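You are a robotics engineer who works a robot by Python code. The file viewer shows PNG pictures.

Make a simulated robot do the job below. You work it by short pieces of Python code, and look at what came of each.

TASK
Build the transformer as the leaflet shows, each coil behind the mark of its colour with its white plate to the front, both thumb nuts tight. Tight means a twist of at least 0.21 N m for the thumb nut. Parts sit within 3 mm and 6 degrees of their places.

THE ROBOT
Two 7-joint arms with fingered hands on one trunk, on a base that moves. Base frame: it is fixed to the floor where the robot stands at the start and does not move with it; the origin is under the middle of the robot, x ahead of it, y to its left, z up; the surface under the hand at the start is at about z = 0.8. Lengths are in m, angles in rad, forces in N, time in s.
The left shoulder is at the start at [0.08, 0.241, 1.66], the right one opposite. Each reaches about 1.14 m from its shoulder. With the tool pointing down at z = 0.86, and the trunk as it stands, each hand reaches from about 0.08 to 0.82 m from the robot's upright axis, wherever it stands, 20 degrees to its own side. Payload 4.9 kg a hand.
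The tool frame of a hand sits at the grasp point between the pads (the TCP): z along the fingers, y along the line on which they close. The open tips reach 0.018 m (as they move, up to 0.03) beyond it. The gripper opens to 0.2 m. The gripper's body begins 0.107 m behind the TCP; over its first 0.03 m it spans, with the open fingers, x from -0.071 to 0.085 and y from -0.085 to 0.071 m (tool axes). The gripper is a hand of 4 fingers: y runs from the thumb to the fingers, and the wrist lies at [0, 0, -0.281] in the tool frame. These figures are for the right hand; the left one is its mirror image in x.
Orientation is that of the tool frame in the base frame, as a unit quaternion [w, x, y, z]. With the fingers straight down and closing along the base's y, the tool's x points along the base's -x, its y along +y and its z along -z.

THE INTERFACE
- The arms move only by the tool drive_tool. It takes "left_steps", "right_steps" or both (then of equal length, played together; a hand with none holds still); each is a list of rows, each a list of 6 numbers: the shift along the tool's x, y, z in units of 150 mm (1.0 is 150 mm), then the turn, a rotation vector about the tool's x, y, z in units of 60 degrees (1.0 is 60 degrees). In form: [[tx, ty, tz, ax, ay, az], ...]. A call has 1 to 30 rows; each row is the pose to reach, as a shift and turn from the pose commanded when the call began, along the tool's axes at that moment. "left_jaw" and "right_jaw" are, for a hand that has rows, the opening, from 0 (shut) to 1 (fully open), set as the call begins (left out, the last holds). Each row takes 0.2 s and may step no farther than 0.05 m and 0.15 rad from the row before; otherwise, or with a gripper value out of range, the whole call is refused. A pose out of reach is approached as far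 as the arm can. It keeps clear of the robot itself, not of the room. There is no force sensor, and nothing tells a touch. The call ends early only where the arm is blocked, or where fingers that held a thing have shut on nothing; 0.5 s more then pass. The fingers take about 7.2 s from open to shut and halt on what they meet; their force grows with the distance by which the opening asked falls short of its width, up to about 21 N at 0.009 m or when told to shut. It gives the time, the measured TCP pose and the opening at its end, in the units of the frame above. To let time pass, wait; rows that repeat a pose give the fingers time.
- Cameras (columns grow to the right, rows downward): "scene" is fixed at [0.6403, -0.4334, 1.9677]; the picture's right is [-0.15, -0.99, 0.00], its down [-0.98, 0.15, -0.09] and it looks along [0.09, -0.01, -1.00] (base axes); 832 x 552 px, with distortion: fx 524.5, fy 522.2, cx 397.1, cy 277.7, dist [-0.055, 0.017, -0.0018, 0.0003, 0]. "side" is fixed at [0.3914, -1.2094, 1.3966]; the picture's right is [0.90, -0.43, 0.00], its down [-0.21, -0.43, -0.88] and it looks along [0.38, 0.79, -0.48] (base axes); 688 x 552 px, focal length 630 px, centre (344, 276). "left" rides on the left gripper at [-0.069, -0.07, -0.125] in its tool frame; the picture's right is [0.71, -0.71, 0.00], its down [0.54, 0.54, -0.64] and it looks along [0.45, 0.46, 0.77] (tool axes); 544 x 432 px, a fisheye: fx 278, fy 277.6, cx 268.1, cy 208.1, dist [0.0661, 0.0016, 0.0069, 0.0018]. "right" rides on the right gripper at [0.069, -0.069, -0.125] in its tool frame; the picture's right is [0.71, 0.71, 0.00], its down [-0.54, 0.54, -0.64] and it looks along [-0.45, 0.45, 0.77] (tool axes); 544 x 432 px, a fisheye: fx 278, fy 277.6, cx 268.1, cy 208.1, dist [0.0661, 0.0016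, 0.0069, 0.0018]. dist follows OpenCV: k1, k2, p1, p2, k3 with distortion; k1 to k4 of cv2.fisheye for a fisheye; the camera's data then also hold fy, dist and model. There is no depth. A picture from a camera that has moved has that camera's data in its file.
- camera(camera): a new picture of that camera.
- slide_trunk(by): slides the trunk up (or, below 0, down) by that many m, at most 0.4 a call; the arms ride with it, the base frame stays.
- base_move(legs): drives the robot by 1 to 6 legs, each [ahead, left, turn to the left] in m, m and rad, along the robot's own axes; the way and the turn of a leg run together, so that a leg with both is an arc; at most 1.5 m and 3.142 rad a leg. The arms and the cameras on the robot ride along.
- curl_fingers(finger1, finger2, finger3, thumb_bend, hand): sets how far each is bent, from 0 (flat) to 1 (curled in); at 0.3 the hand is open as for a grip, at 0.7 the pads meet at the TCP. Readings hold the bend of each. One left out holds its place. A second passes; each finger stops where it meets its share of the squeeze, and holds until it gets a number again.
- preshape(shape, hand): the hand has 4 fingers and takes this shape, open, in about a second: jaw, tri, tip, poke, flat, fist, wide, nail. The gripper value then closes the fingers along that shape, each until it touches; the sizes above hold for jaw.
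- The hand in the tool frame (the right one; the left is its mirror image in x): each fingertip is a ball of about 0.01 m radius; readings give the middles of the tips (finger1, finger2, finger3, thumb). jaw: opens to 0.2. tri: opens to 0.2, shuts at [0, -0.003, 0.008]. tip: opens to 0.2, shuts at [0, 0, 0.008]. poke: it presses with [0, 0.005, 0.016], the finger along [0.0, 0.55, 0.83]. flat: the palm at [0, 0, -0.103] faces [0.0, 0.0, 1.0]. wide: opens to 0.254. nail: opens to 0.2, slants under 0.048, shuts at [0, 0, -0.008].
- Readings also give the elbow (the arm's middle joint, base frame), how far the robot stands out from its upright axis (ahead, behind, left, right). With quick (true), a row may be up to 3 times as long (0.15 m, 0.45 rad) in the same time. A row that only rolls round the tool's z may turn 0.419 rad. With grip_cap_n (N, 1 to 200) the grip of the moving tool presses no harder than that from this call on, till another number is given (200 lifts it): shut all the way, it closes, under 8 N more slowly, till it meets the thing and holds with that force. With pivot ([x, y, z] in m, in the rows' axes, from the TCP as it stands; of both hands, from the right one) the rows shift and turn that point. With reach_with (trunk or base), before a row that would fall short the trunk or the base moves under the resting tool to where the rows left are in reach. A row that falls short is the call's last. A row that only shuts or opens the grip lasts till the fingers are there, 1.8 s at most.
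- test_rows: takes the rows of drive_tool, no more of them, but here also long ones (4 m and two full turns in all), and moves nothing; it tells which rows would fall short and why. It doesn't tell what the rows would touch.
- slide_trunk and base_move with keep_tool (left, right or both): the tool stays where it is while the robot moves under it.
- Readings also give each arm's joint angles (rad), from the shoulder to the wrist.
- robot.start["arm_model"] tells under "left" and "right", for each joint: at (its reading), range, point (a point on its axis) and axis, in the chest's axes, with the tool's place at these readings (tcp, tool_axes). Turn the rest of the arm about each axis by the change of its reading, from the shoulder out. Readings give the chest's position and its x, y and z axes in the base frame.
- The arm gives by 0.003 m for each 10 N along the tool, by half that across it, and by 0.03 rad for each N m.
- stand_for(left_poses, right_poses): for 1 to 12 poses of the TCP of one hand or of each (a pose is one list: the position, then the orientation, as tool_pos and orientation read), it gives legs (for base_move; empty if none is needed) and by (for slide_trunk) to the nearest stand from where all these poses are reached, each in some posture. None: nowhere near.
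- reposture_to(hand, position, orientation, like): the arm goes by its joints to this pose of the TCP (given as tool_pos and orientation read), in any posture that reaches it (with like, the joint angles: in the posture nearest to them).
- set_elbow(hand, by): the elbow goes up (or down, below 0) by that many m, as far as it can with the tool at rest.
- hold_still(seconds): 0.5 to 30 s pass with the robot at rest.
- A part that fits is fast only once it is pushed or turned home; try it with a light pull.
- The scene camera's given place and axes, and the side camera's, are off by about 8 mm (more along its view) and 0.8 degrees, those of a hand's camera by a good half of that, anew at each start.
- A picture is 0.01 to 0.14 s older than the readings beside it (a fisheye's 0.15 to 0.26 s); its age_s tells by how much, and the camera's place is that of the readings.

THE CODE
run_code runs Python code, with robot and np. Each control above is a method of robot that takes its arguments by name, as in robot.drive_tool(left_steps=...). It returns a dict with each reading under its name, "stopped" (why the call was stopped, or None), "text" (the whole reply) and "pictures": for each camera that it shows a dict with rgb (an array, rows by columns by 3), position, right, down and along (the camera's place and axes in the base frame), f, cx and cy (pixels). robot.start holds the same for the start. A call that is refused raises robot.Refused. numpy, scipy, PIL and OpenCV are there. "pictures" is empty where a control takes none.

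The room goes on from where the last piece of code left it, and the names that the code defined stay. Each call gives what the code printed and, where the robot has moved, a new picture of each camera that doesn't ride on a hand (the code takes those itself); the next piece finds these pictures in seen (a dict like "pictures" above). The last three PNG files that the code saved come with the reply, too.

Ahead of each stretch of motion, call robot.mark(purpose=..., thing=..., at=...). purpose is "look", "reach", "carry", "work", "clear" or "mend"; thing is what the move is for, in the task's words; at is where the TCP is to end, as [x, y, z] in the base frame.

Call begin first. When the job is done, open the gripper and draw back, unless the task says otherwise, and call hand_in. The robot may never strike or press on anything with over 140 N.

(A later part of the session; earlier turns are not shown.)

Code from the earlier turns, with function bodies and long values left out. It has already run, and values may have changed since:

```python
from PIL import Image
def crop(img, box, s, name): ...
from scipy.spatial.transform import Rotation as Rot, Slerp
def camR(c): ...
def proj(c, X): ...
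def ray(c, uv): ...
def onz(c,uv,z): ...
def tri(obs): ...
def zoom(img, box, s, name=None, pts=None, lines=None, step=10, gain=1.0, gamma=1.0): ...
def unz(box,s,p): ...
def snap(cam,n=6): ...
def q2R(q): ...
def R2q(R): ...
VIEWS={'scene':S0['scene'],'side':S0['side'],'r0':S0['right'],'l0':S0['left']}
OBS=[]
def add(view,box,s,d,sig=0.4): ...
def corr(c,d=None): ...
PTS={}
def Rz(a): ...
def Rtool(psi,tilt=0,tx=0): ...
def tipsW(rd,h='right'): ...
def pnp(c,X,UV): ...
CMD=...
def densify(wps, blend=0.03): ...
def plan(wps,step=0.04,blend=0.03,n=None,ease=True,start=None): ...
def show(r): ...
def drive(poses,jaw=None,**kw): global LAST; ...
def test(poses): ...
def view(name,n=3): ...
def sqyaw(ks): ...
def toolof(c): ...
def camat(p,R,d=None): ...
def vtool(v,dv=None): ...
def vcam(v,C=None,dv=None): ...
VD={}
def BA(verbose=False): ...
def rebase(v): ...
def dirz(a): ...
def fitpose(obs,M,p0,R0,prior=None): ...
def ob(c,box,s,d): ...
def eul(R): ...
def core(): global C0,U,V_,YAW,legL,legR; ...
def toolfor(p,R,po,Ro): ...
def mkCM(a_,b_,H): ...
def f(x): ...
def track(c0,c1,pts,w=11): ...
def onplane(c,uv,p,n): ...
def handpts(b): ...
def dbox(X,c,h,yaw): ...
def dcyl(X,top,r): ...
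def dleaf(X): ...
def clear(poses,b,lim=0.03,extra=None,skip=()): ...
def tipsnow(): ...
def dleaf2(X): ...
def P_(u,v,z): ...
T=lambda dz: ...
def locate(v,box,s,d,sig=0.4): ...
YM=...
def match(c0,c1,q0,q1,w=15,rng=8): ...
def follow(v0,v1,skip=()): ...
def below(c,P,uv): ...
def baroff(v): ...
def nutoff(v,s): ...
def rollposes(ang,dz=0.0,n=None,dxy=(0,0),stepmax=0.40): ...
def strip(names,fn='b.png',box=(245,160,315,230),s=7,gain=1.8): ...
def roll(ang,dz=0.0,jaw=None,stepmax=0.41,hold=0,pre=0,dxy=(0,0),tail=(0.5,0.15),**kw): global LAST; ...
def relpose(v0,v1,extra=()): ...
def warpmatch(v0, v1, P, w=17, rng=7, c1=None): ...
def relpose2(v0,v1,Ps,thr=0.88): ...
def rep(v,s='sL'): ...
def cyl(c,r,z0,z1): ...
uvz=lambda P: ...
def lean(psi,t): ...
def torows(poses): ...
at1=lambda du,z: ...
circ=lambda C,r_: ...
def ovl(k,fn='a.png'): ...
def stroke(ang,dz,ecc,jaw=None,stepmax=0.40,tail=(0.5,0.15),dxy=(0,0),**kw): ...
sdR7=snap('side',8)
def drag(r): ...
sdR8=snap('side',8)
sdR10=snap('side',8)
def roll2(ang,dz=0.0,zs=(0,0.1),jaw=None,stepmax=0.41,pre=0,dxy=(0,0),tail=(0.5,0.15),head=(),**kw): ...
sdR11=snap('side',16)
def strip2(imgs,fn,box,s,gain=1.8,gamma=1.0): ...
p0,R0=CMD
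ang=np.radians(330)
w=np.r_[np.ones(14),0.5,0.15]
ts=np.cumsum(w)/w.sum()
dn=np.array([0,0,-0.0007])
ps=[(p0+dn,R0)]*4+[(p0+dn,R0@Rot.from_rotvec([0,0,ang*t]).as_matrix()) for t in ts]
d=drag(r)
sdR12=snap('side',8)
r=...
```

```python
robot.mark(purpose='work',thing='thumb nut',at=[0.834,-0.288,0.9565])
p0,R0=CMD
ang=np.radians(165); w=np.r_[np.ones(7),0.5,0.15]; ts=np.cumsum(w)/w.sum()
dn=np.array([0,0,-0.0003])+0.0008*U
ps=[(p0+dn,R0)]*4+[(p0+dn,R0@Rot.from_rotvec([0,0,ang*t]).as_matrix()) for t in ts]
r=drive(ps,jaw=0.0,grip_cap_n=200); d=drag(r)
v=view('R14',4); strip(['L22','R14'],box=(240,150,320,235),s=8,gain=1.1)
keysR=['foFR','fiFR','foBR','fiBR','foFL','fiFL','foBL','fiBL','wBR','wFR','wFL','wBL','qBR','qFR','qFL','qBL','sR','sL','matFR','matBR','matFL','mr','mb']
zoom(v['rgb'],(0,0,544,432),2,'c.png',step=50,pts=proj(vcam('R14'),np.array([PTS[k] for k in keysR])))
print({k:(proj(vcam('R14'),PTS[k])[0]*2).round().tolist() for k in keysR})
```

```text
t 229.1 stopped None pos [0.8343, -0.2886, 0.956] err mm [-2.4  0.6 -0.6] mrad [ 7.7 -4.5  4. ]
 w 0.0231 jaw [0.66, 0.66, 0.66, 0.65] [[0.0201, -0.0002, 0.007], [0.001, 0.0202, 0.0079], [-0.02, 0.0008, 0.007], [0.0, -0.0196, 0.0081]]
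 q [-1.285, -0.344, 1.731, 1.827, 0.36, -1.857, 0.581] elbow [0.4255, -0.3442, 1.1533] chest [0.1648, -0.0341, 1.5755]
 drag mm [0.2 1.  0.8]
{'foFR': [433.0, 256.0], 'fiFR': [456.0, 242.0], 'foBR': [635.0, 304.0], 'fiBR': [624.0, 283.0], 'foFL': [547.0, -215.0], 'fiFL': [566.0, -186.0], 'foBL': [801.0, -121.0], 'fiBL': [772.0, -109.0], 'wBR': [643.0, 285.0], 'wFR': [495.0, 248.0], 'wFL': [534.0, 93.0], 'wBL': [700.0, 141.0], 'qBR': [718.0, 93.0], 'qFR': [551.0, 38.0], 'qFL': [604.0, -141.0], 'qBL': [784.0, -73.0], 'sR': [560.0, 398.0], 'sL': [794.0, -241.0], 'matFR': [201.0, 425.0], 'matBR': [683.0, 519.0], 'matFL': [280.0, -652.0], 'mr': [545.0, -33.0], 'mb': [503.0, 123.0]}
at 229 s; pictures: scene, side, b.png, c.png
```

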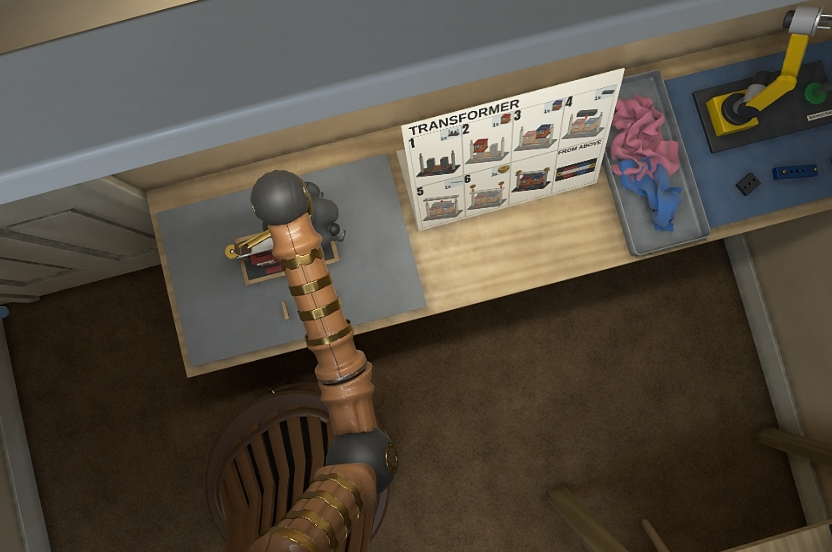

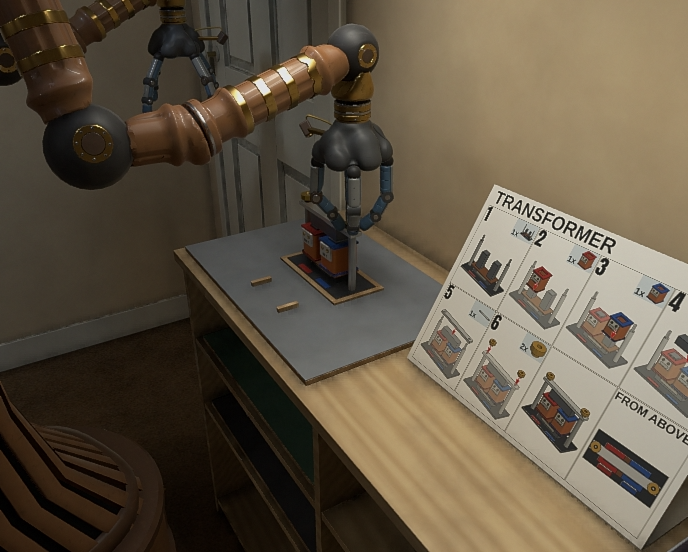

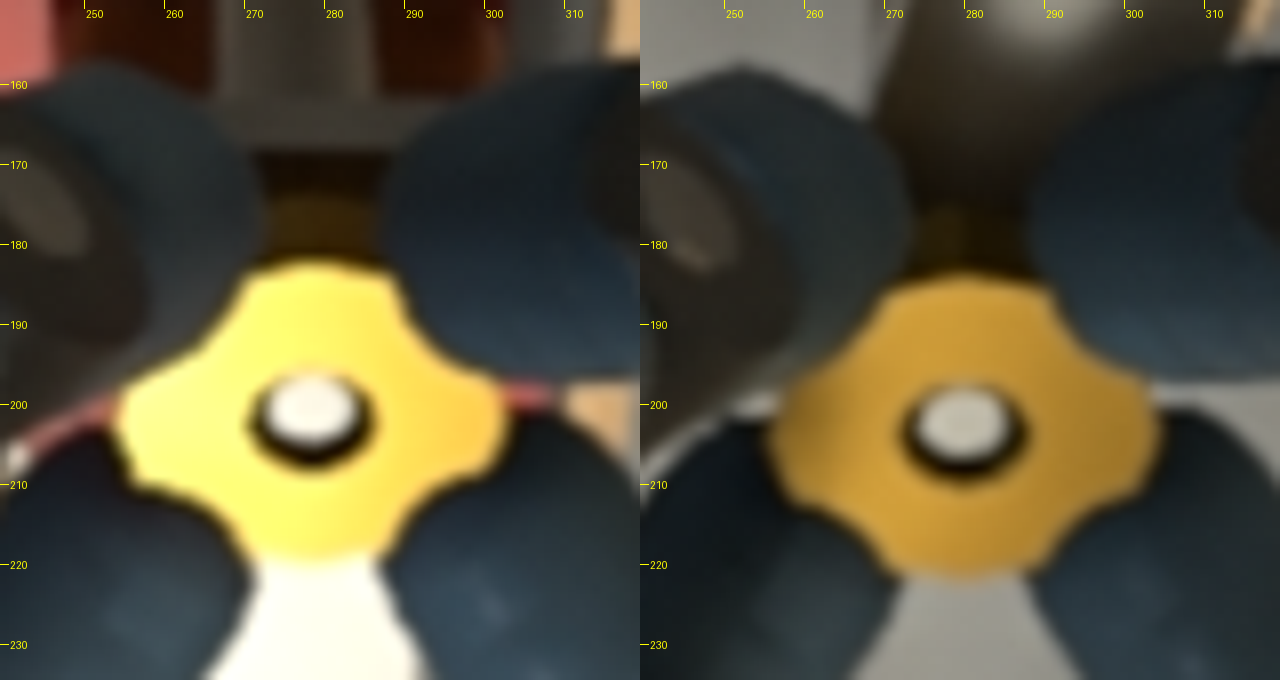

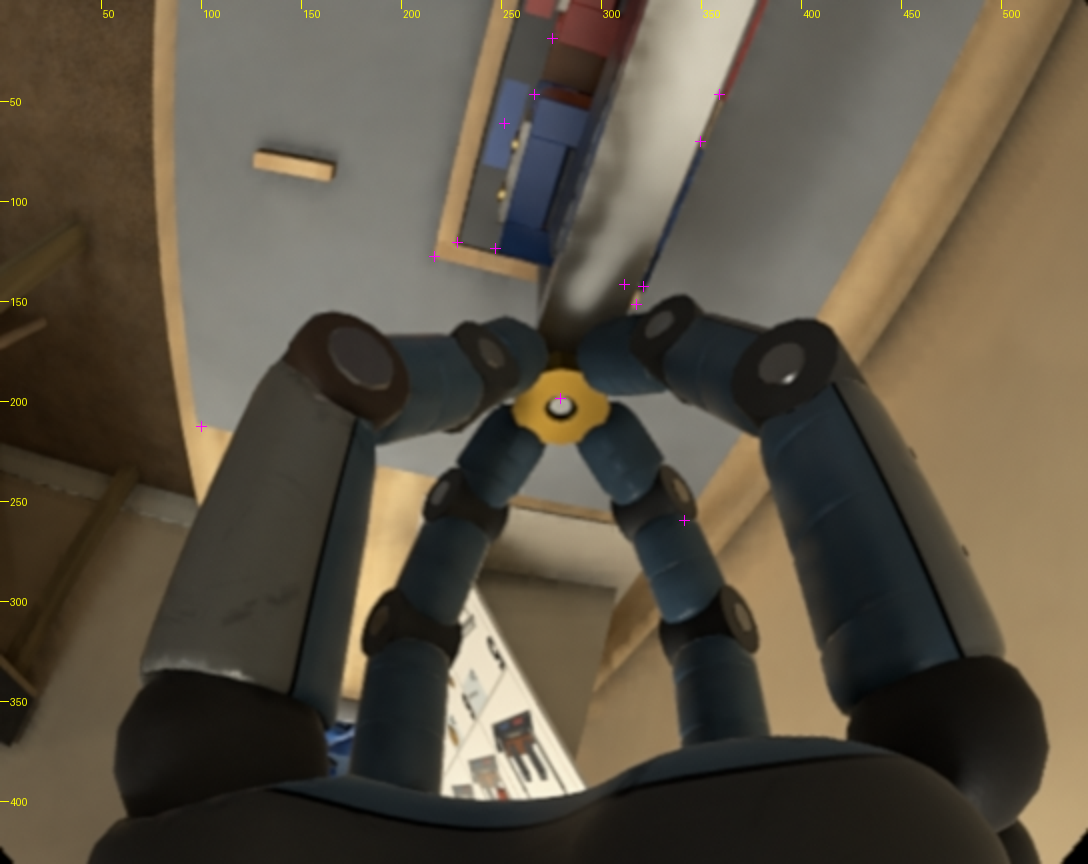

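```python
locate('R14',(0,0),2,{'foFR':(435,256),'fiFR':(458,243),'wFR':(498,248),'wFL':(536,95),'sR':(560,405),'matFR':(202,425),'mb':(505,123)},sig=0.4); rep('R14','sR')
r=roll(np.radians(30),stepmax=0.15); d=drag(r)
v=view('R15',4); strip(['R14','R15'],box=(240,150,320,235),s=8,gain=1.1)
zoom(v['rgb'],(0,0,544,432),2,'c.png',step=50)
PR=[PTS[k] for k in ['foFR','fiFR','wFR','wFL','sR','matFR','mb']]+[onz(vcam('R14'),np.array(q,float),0.8245).ravel() for q in [(128,78),(165,85)]]
def relR(k,v0='R14',Ps=None,thr=0.85):
    relpose2(v0,k,Ps or PR,thr); rep(k,'sR')
relR('R15')
```

```text
R14 dv [ 0.   0.1 -2.1 -7.3  3.1  2.3] res [[-0.0, 0.2], [-0.0, -0.1], [-0.9, 1.3], [0.1, -0.2], [0.6, -0.9], [-0.1, 0.0], [0.4, -0.0]]
R14 TCP [ 0.834  -0.2891  0.9546] vs cmd [-2.7  0.  -2. ] [1.  0.9 5. ] stud in tool [0.4 0.  6. ]
t 230.3 stopped None pos [0.8348, -0.2881, 0.9555] err mm [-1.9  1.1 -1.1] mrad [ 1.3  2.5 10. ]
 w 0.0229 jaw [0.66, 0.66, 0.66, 0.65] [[0.0202, -0.0011, 0.0073], [0.0017, 0.0202, 0.0079], [-0.0204, 0.0017, 0.007], [0.0, -0.0196, 0.0081]]
 q [-1.358, -0.272, 1.862, 1.82, 0.276, -1.888, 1.023] elbow [0.4293, -0.314, 1.1458] chest [0.1644, -0.0339, 1.5755]
 turn left [2.094, -4.712]
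 drag mm [1.1 1.7 1.7]
R15 4 rms 0.3 TCP [ 0.8344 -0.2786  0.9672] vs cmd mm [-2.3 10.6 10.6] mrad [-18.8 -23.9  38. ] stud top in tool [  80.6 -131.    15.5]
R15 TCP [ 0.8344 -0.2786  0.9672] vs cmd [-2.3 10.6 10.6] [-18.8 -23.9  38. ] stud in tool [-6.7  7.3 18.8]
at 230 s; pictures: scene, side, b.png, c.png
```

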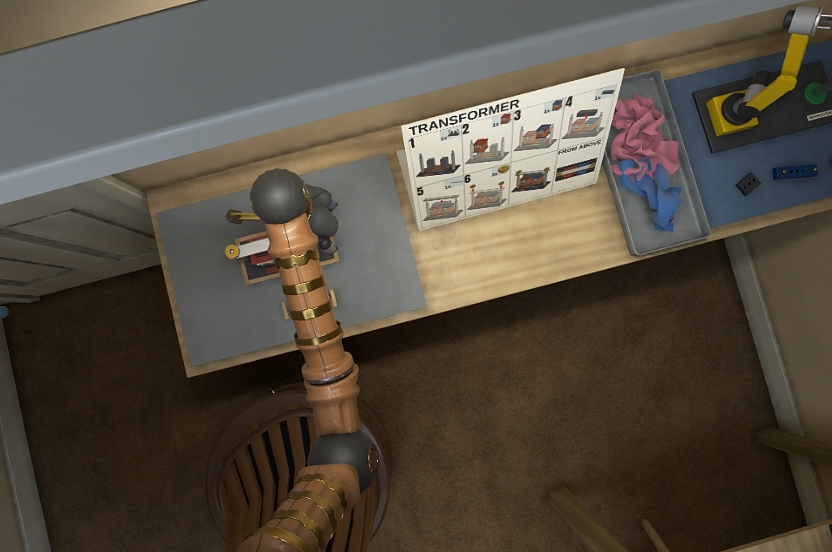

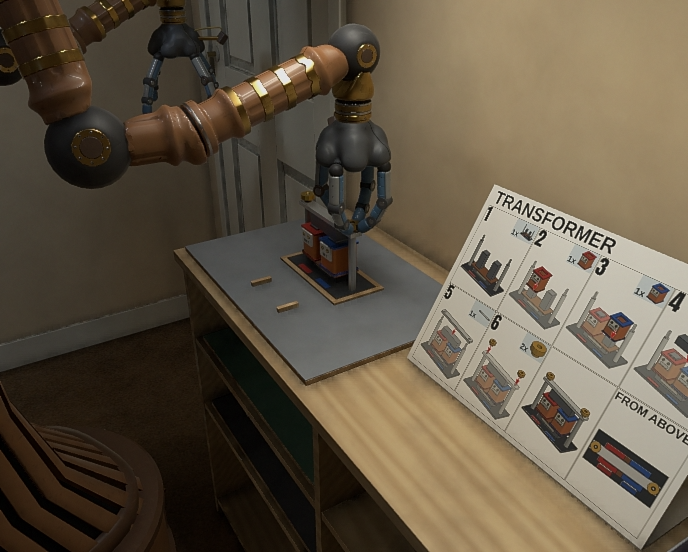

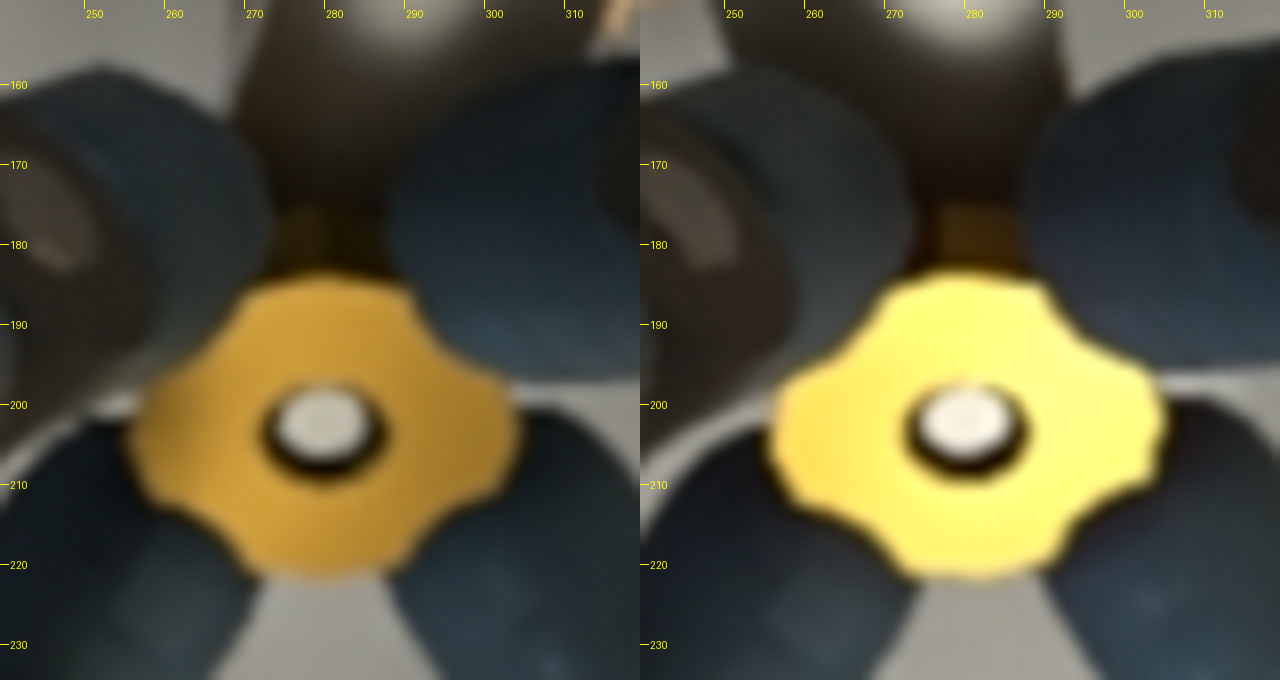

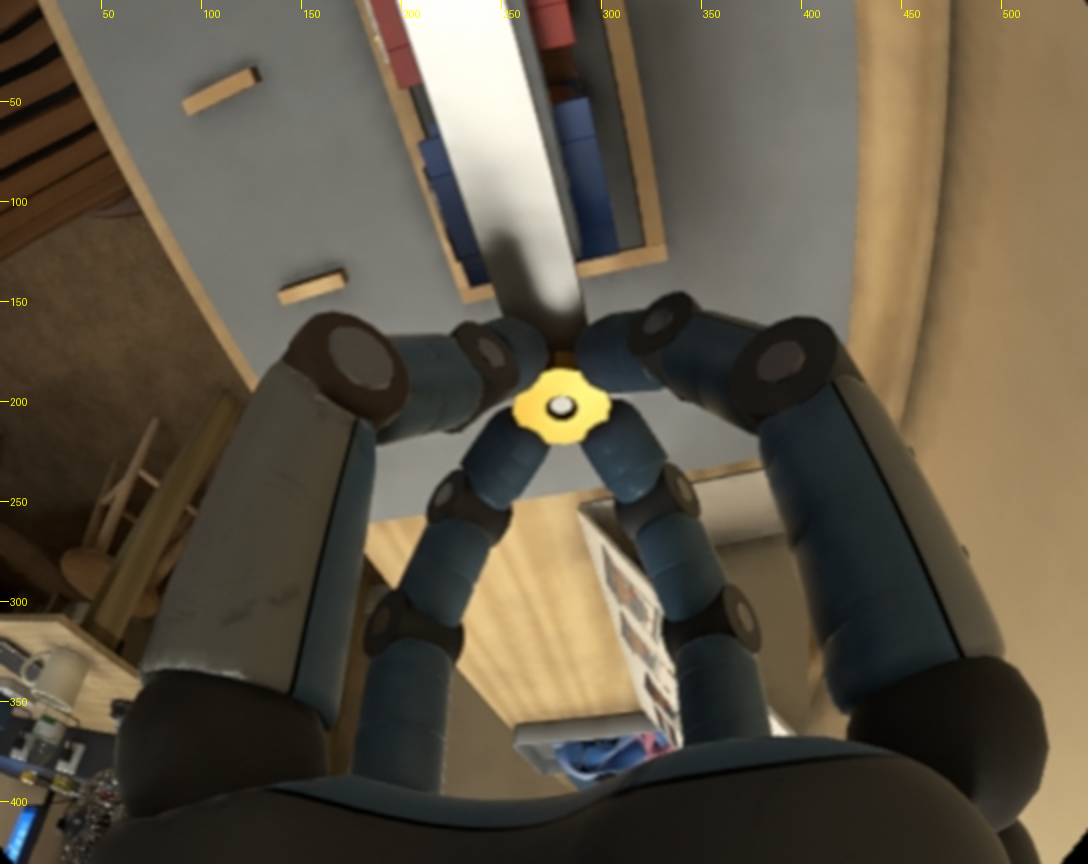

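```python
VD['R15']=np.zeros(6)
locate('R15',(0,0),2,{'foFR':(463,304),'foBR':(668,260),'fiBR':(645,247),'wFR':(471,288),'wFL':(418,143),'wBL':(587,97),'wBR':(620,253),'qBR':(574,44),'qFR':(401,89),'sR':(561,404)},sig=0.4); rep('R15','sR')
robot.mark(purpose='work',thing='thumb nut',at=[0.834,-0.288,0.955])
r=drive([tuple(CMD)],jaw=0.18)
v=view('R16',4); x=relpose('R15','R16',[((141,148),.8245),((172,138),.8245),((92,53),.8245),((127,37),.8245),((291,254),.81),((259,368),.84),((20,390),.8)])
r=roll(np.radians(-37),stepmax=0.3)
v=view('R17',4); strip(['R15','R16','R17'],box=(240,150,320,235),s=6,gain=1.1); zoom(v['rgb'],(0,0,544,432),2,'c.png',step=50)
relR('R17')
```

```text
R15 dv [-0.3  0.5 -0.4 -1.4 -6.2 10.6] res [[0.5, 0.2], [-0.1, 0.0], [0.4, -0.3], [-0.8, -0.1], [-0.1, 0.6], [-0.1, -0.8], [-0.0, 0.3], [0.4, -0.5], [0.2, 0.9], [-0.2, -0.4]]
R15 TCP [ 0.8341 -0.2879  0.956 ] vs cmd [-2.6  1.3 -0.6] [ 1.9 -2.  18.1] stud in tool [-0.5  0.8  7.4]
t 231.8 stopped None pos [0.8346, -0.2883, 0.9564] err mm [-2.1  0.9 -0.2] mrad [0.  0.  3.6]
 w 0.0354 jaw [0.63, 0.63, 0.63, 0.63] [[0.0268, -0.0005, 0.008], [0.0003, 0.0273, 0.008], [-0.0282, -0.0005, 0.0081], [0.0007, -0.0282, 0.0081]]
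 q [-1.358, -0.274, 1.864, 1.822, 0.278, -1.888, 1.028] elbow [0.4293, -0.314, 1.1458] chest [0.1647, -0.0329, 1.5745]
R15 R16 15 d [  1.4   0.3   2.1   2.4   1.8 -11.9] +- [0.4 0.4 0.8 2.9 3.2 1.9] rms 1.1
t 233.0 stopped None pos [0.8348, -0.2881, 0.9562] err mm [-1.9  1.1 -0.4] mrad [-1.6 -1.2  3.9]
 w 0.0354 jaw [0.63, 0.63, 0.63, 0.63] [[0.0268, -0.0005, 0.008], [0.0003, 0.0273, 0.008], [-0.0282, -0.0005, 0.0081], [0.0003, -0.0282, 0.0088]]
 q [-1.29, -0.382, 1.703, 1.822, 0.393, -1.852, 0.499] elbow [0.4307, -0.3582, 1.1609] chest [0.165, -0.0338, 1.5749]
 turn left [2.793, -4.014]
R17 8 rms 0.48 TCP [ 0.835  -0.2891  0.9546] vs cmd mm [-1.7  0.1 -2. ] mrad [ -5.7   5.4 -19.2] stud top in tool [149.5 -67.4   5.3]
R17 TCP [ 0.835  -0.2891  0.9546] vs cmd [-1.7  0.1 -2. ] [ -5.7   5.4 -19.2] stud in tool [ 0.1 -0.8  6. ]
at 233 s; pictures: scene, side, b.png, c.png
```

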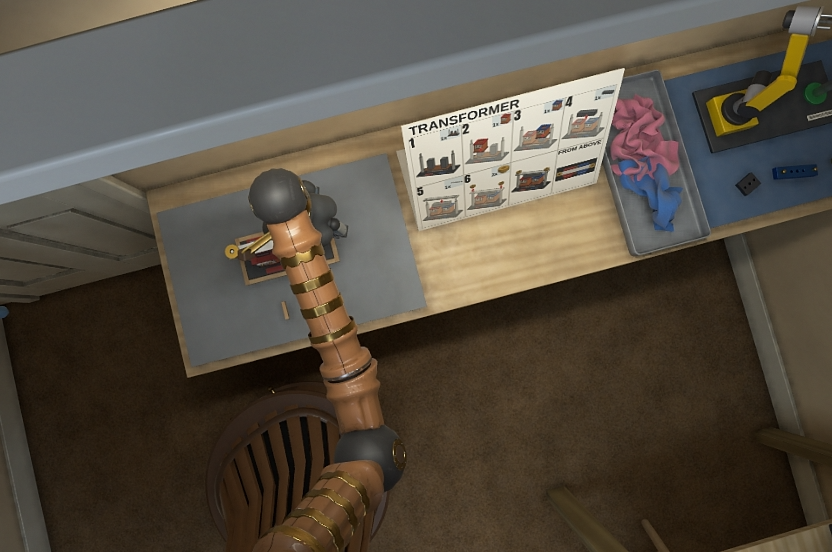

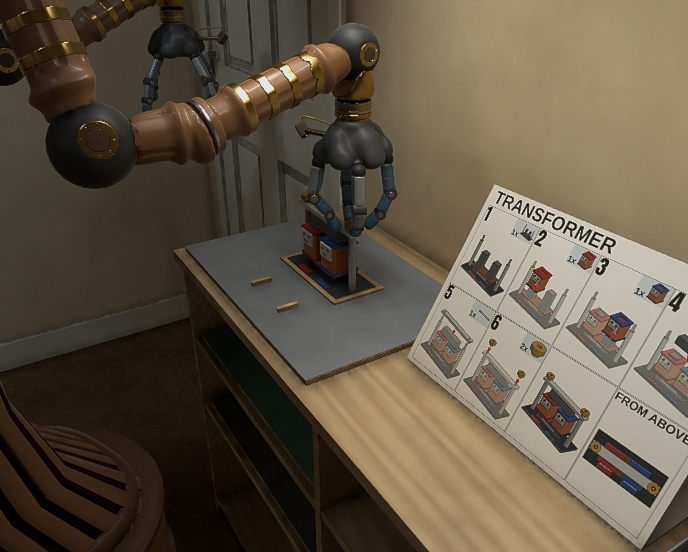

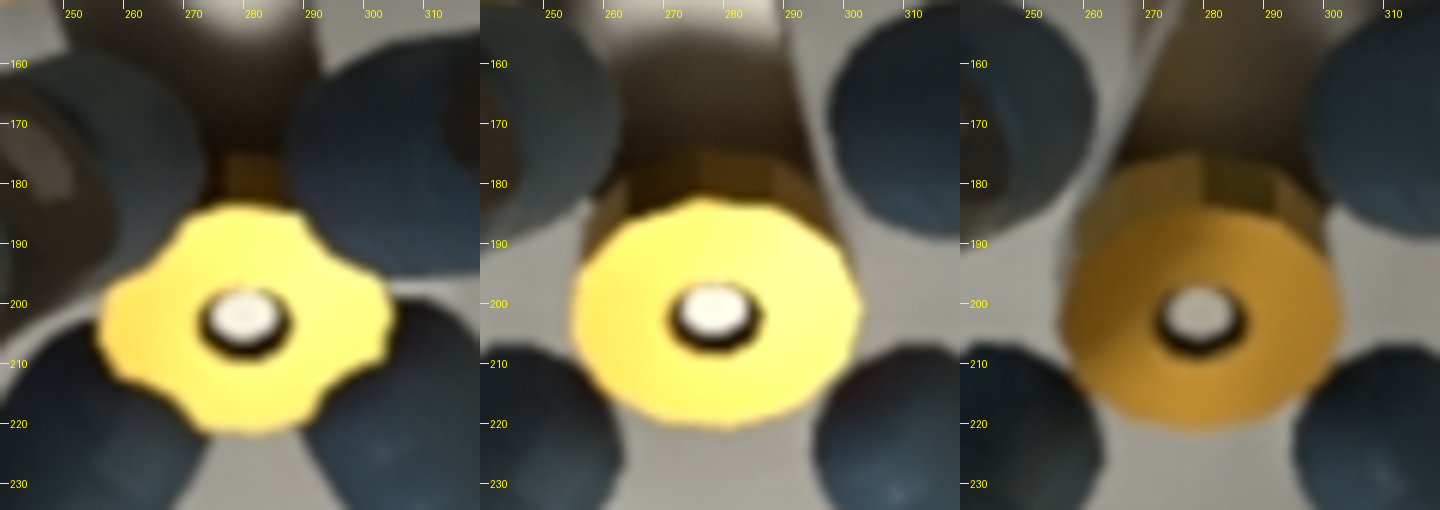

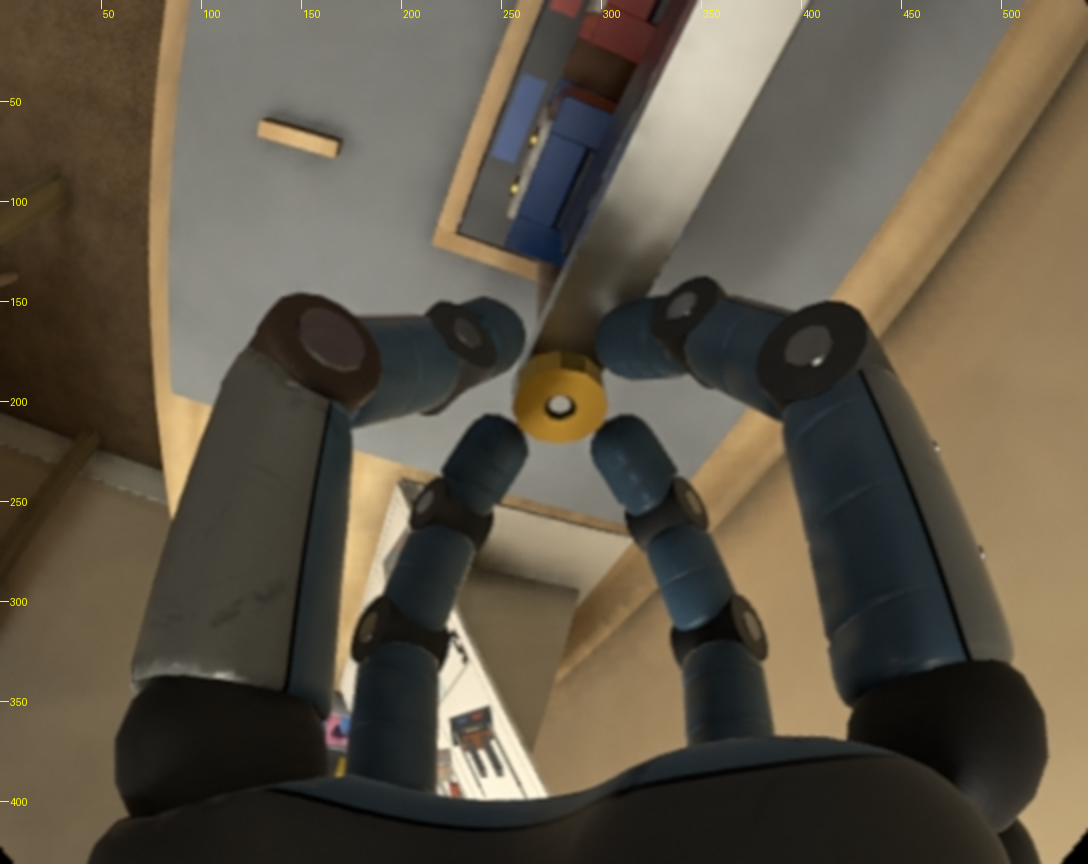

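```python
robot.mark(purpose='work',thing='thumb nut',at=[0.834,-0.288,0.955])
r=roll(np.radians(24),jaw=0.0,pre=1,stepmax=0.15,hold=2); d=drag(r)
v=view('R18',4); strip(['R17','R18'],box=(240,150,320,235),s=8,gain=1.1); zoom(v['rgb'],(0,0,544,432),2,'c.png',step=50)
relR('R18')
```

```text
t 236.3 stopped None pos [0.8362, -0.2886, 0.9563] err mm [-0.5  0.6 -0.3] mrad [-0.8  1.8 12. ]
 w 0.021 jaw [0.66, 0.66, 0.66, 0.66] [[0.0198, -0.0004, 0.0078], [0.0013, 0.0194, 0.0076], [-0.0209, 0.0009, 0.0097], [0.0006, -0.0193, 0.0082]]
 q [-1.332, -0.302, 1.813, 1.822, 0.309, -1.881, 0.822] elbow [0.4278, -0.3288, 1.1531] chest [0.1649, -0.0331, 1.5746]
 turn left [2.269, -4.538]
 drag mm [0.4 1.3 0.9]
R18 6 rms 0.65 TCP [ 0.8347 -0.2876  0.9571] vs cmd mm [-2.   1.6  0.5] mrad [-0.4 -1.  14.7] stud top in tool [ 112.2 -117.4    8.5]
R18 TCP [ 0.8347 -0.2876  0.9571] vs cmd [-2.   1.6  0.5] [-0.4 -1.  14.7] stud in tool [-1.2  0.4  8.5]
at 236 s; pictures: scene, side, b.png, c.png
```

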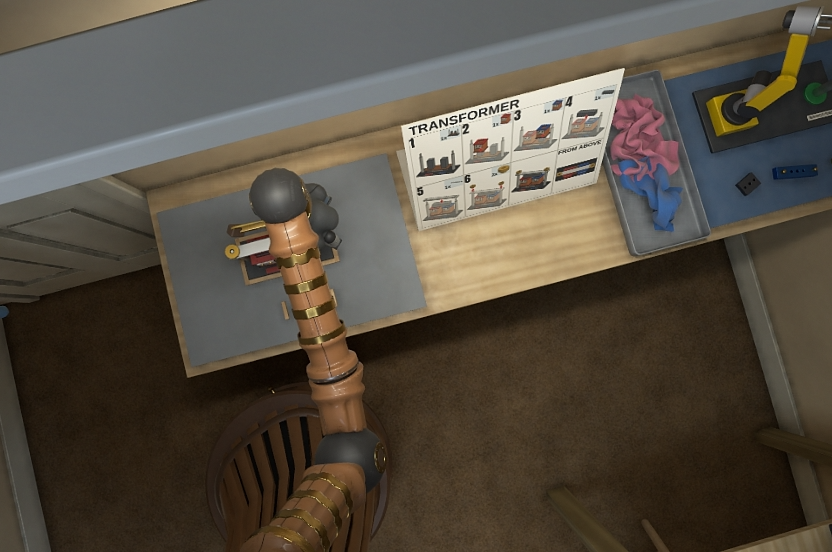

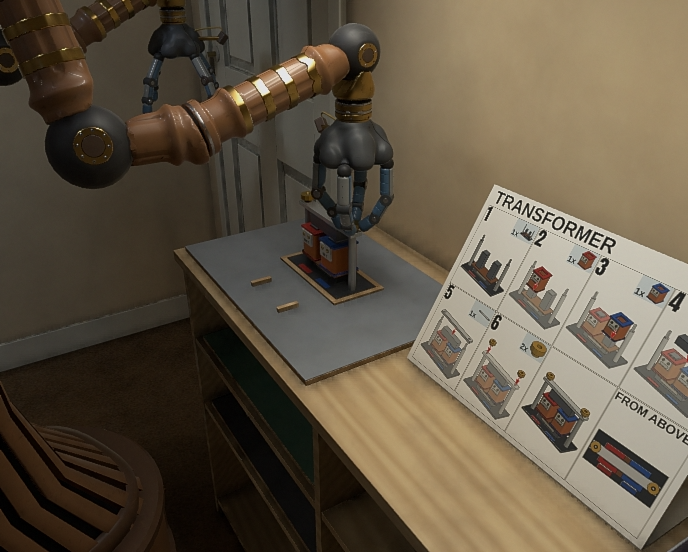

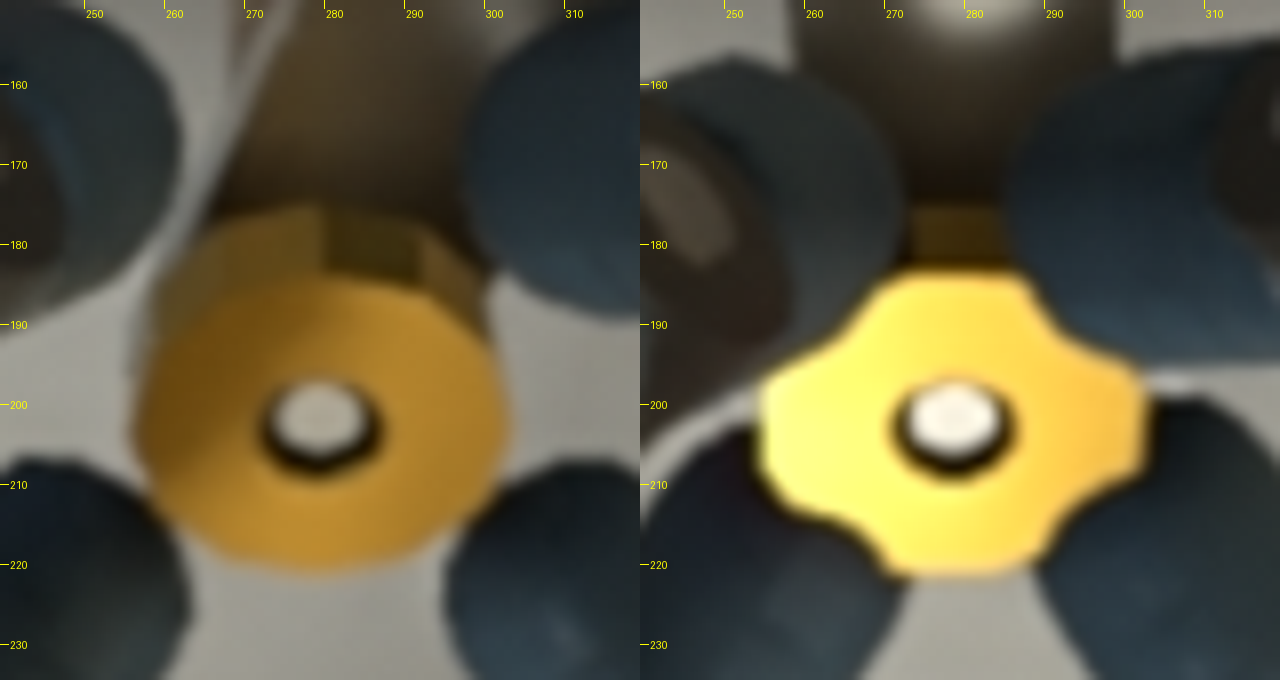

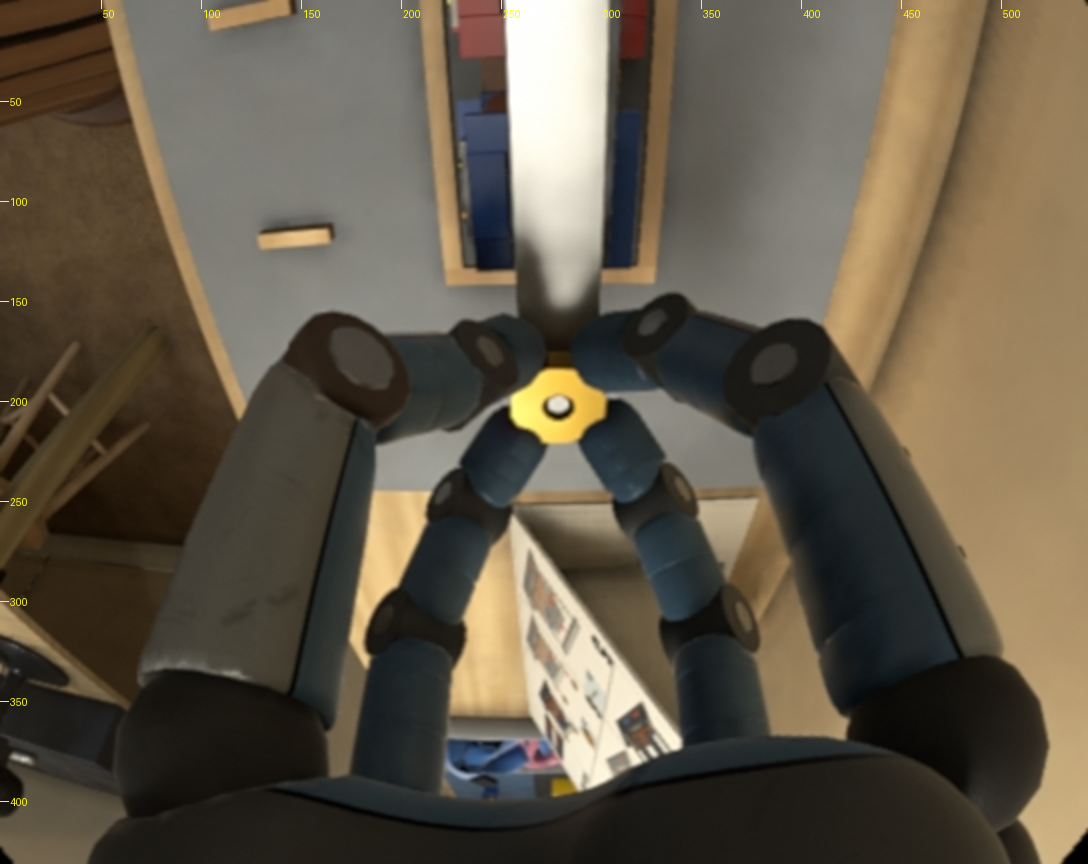

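```python
r=roll(np.radians(10),stepmax=0.10,hold=2); d=drag(r)
v=view('R19',4); strip(['R18','R19'],box=(240,150,320,235),s=8,gain=1.1); zoom(v['rgb'],(0,0,544,432),2,'c.png',step=50)
```

```text
t 237.5 stopped None pos [0.8362, -0.2886, 0.9562] err mm [-0.5  0.6 -0.4] mrad [-1.9 -0.7 19. ]
 w 0.021 jaw [0.66, 0.66, 0.65, 0.66] [[0.0198, -0.0004, 0.0078], [0.0013, 0.0194, 0.0076], [-0.0209, 0.0009, 0.0097], [0.0003, -0.0213, 0.0083]]
 q [-1.347, -0.276, 1.848, 1.824, 0.278, -1.883, 0.963] elbow [0.424, -0.3165, 1.1481] chest [0.1646, -0.0331, 1.5746]
 turn left [2.094, -4.712]
 drag mm [0.4 1.3 0.9]
at 238 s; pictures: scene, side, b.png, c.png
```

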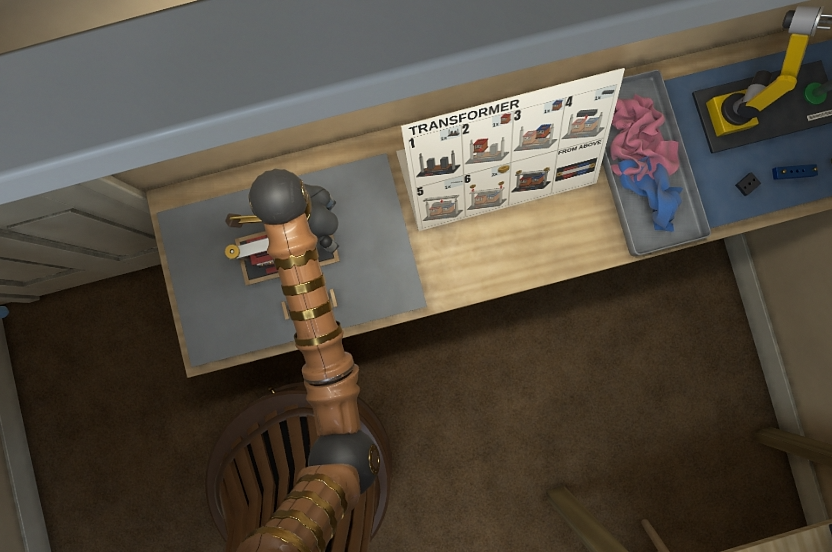

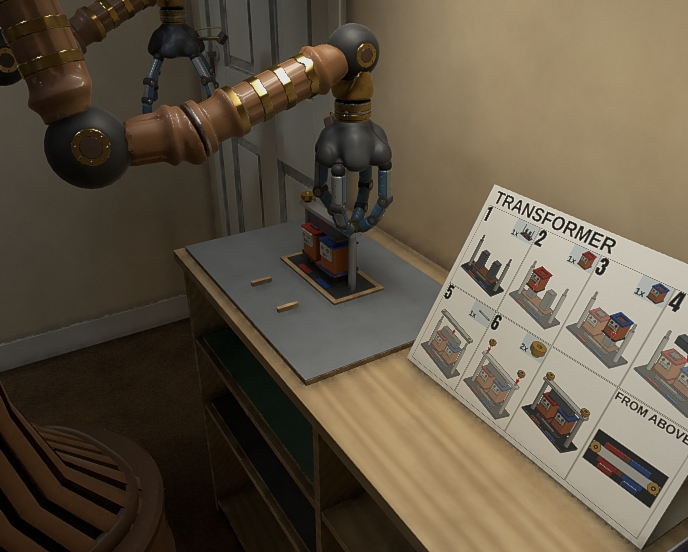

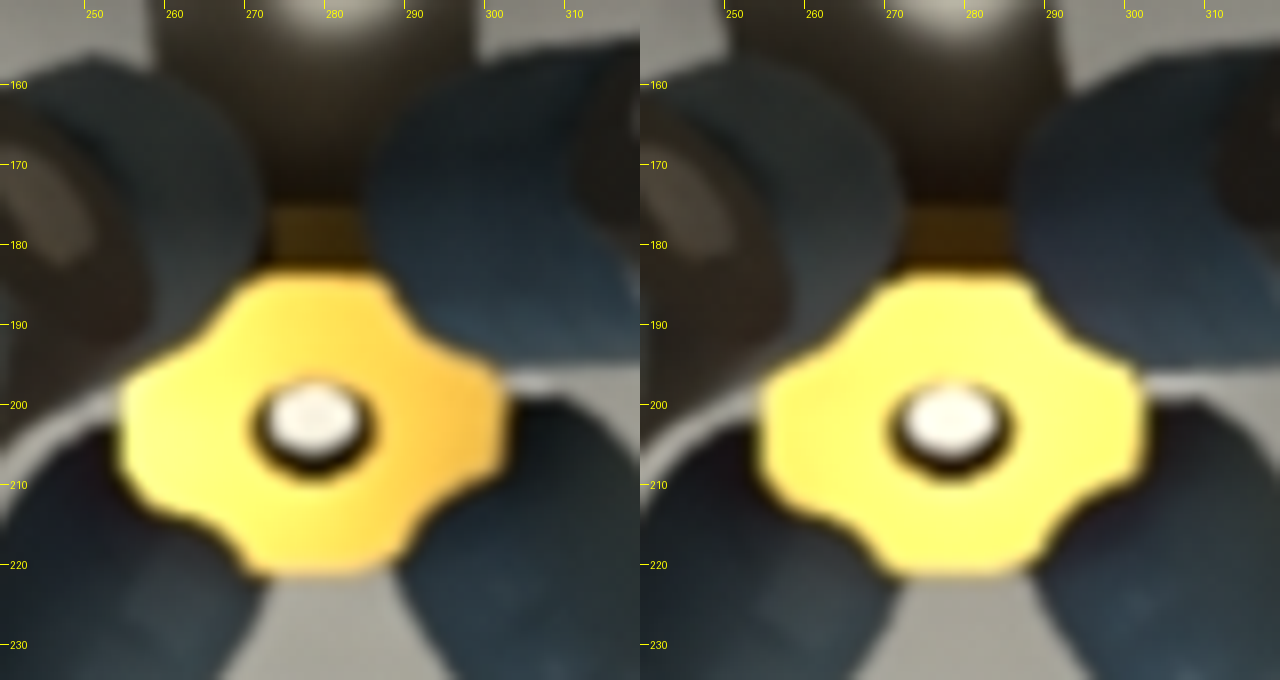

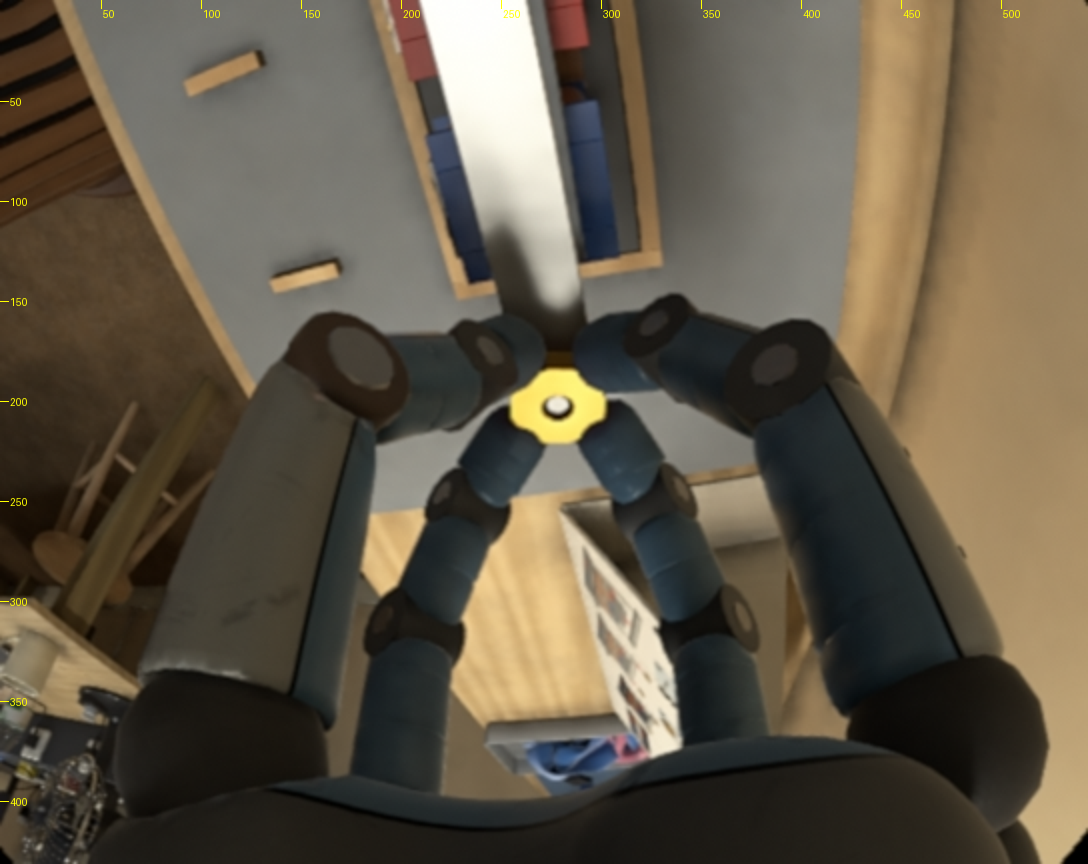

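```python
VD['R16']=np.zeros(6); follow('R15','R16'); rep('R16','sR')
def dense(v0,v1,show_=None):
    # corners on known level surfaces, tracked from v0 to v1
    c0=vcam(v0); Ps=[]
    for k in ['foFR','foBR','fiBR','wFR','wFL','wBL','wBR','qBR','qFR','sR']:
        uv=[o[2] for o in OBS if o[0]==v0 and o[1]==k]
        if uv: Ps.append(onz(c0,uv[0],PTS[k][2]).ravel())
    c15=vcam('R15')
    for q,z in [((141,148),.8245),((172,138),.8245),((92,53),.8245),((127,37),.8245),((291,254),.805),((259,368),.84),((300,378),.83)]:
        Ps.append(onz(c15,np.array(q,float),z).ravel())
    return Ps
P16=dense('R16','R19')
for k in ['R16','R15','R19','R18']: 
    keep=VD['R16'].copy(); VD[k]=np.zeros(6) if k!='R16' else keep
    relpose2('R16',k,P16,0.85); VD['R16']=keep
```

```text
R16 dv [ 0.8  0.6  1.1 -0.5  0.5  9.7] res [[-0.9, 0.3], [-0.3, -0.2], [-1.1, 0.1], [-0.7, 0.5], [-0.5, -0.2], [5.0, -1.1], [0.3, 0.1], [-0.1, 1.3], [-1.6, -0.7]]
R16 TCP [ 0.8358 -0.2873  0.9586] vs cmd [-0.8  1.9  2. ] [ 1.5  0.9 11.6] stud in tool [-2.3  0.2 10. ]
R16 16 rms 0.04 TCP [ 0.8358 -0.2873  0.9586] vs cmd mm [-0.8  1.9  2. ] mrad [ 1.5  1.1 11.4] stud top in tool [  81.3 -140.4   10.4]
R15 15 rms 0.21 TCP [ 0.835  -0.2874  0.9571] vs cmd mm [-1.7  1.8  0.6] mrad [-0.2  0.4 24.3] stud top in tool [  83.9 -138.9    8.7]
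R19 14 rms 0.61 TCP [ 0.8359 -0.2871  0.9578] vs cmd mm [-0.8  2.1  1.2] mrad [-0.2 -2.7 26.5] stud top in tool [  90.5 -134.5    9.3]
R18 7 rms 1.74 TCP [ 0.835  -0.2872  0.958 ] vs cmd mm [-1.7  1.9  1.4] mrad [ 3.8 -4.8 27.2] stud top in tool [ 113.2 -116.    10.1]
at 238 s; pictures: none, as the robot has not moved
```

```python
r=roll(np.radians(10),dz=0.0004,stepmax=0.10,hold=2); d=drag(r)
v=view('R20',4); strip(['R19','R20'],box=(240,150,320,235),s=8,gain=1.1); relpose2('R16','R20',P16,0.85)
```

```text
t 239.2 stopped None pos [0.8312, -0.2883, 0.9587] err mm [-5.5  0.9  1.7] mrad [-6.3  0.4  0.5]
 w 0.0191 jaw [0.74, 0.75, 0.71, 0.66] [[0.005, 0.0189, -0.0018], [-0.0128, 0.0023, -0.0035], [-0.0114, -0.0126, 0.0033], [0.0005, -0.0177, 0.0062]]
 q [-1.374, -0.257, 1.892, 1.827, 0.251, -1.897, 1.133] elbow [0.4251, -0.3099, 1.1455] chest [0.1633, -0.0345, 1.5749]
 turn left [1.92, -4.887]
 drag mm [-18.9 -12.8 -12.6]
R20 13 rms 1.88 TCP [ 0.8303 -0.2887  0.9601] vs cmd mm [-6.4  0.5  3.2] mrad [ -5.9 -14.5   9.5] stud top in tool [  68.8 -147.9   10.5]
at 239 s; pictures: scene, side, b.png
```

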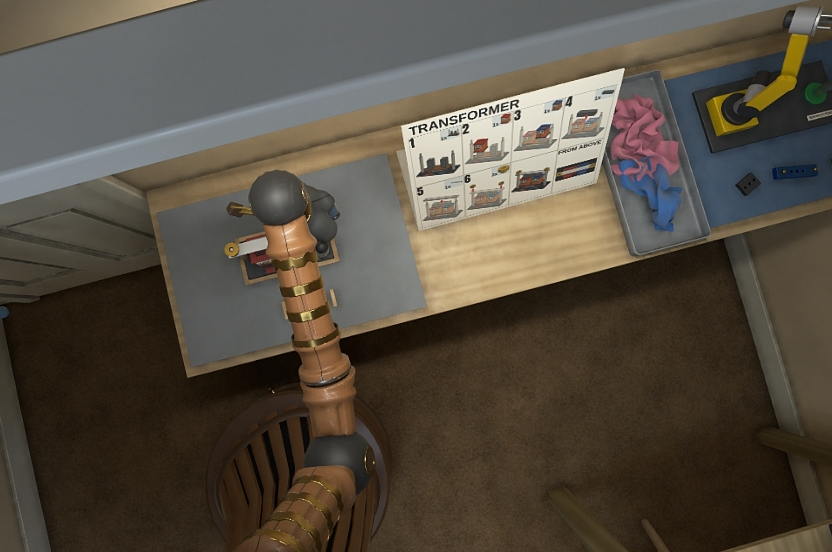

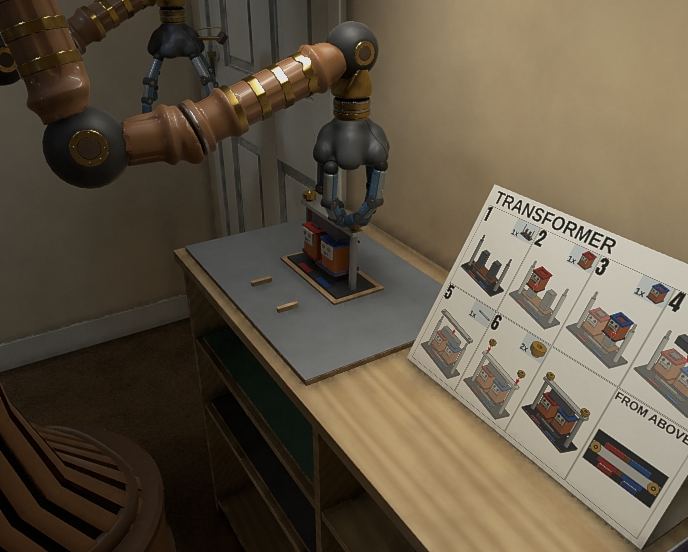

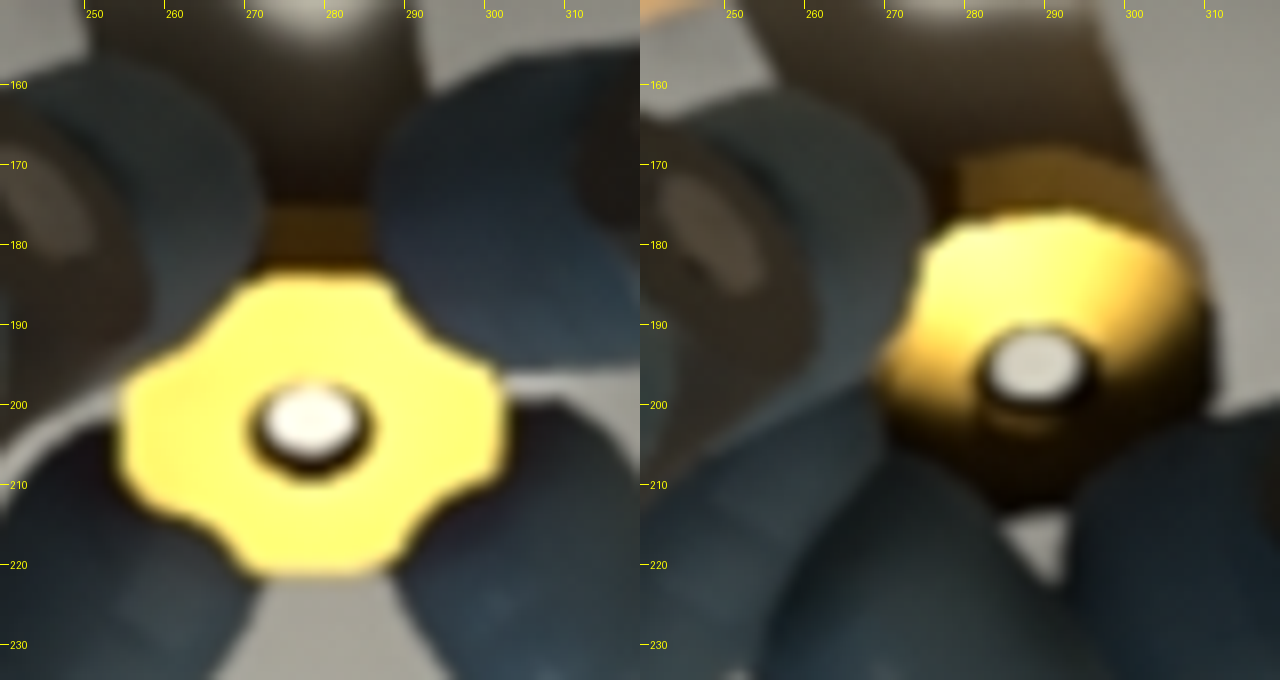

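```python
sdR20=snap('side',8)
robot.mark(purpose='clear',thing='thumb nut',at=[0.834,-0.288,0.957])
r=drive([tuple(CMD)],jaw=0.22)
v=view('R21',4); strip(['R19','R20','R21'],box=(240,150,320,235),s=6,gain=1.1); relpose2('R16','R21',P16,0.85); zoom(v['rgb'],(0,0,544,432),2,'c.png',step=50)
sdR21=snap('side',8)
strip2([sdR11,sdR20,sdR21],'a.png',(275,180,390,310),5,gain=1.9)
```

```text
t 241.4 stopped None pos [0.836, -0.2872, 0.9585] err mm [-0.7  2.   1.5] mrad [ 0.5 -1.9  2.4]
 w 0.0442 jaw [0.61, 0.61, 0.62, 0.61] [[0.0321, 0.0, 0.0074], [0.0003, 0.0322, 0.0087], [-0.031, 0.0006, 0.008], [-0.0002, -0.0308, 0.0077]]
 q [-1.374, -0.257, 1.892, 1.827, 0.257, -1.892, 1.129] elbow [0.4275, -0.3083, 1.1443] chest [0.1661, -0.0337, 1.5753]
R21 10 rms 0.34 TCP [ 0.8359 -0.2868  0.9598] vs cmd mm [-0.8  2.4  2.8] mrad [-0.  -4.8 14.3] stud top in tool [  63.8 -148.7   11.2]
at 241 s; pictures: scene, side, b.png, c.png, a.png
```

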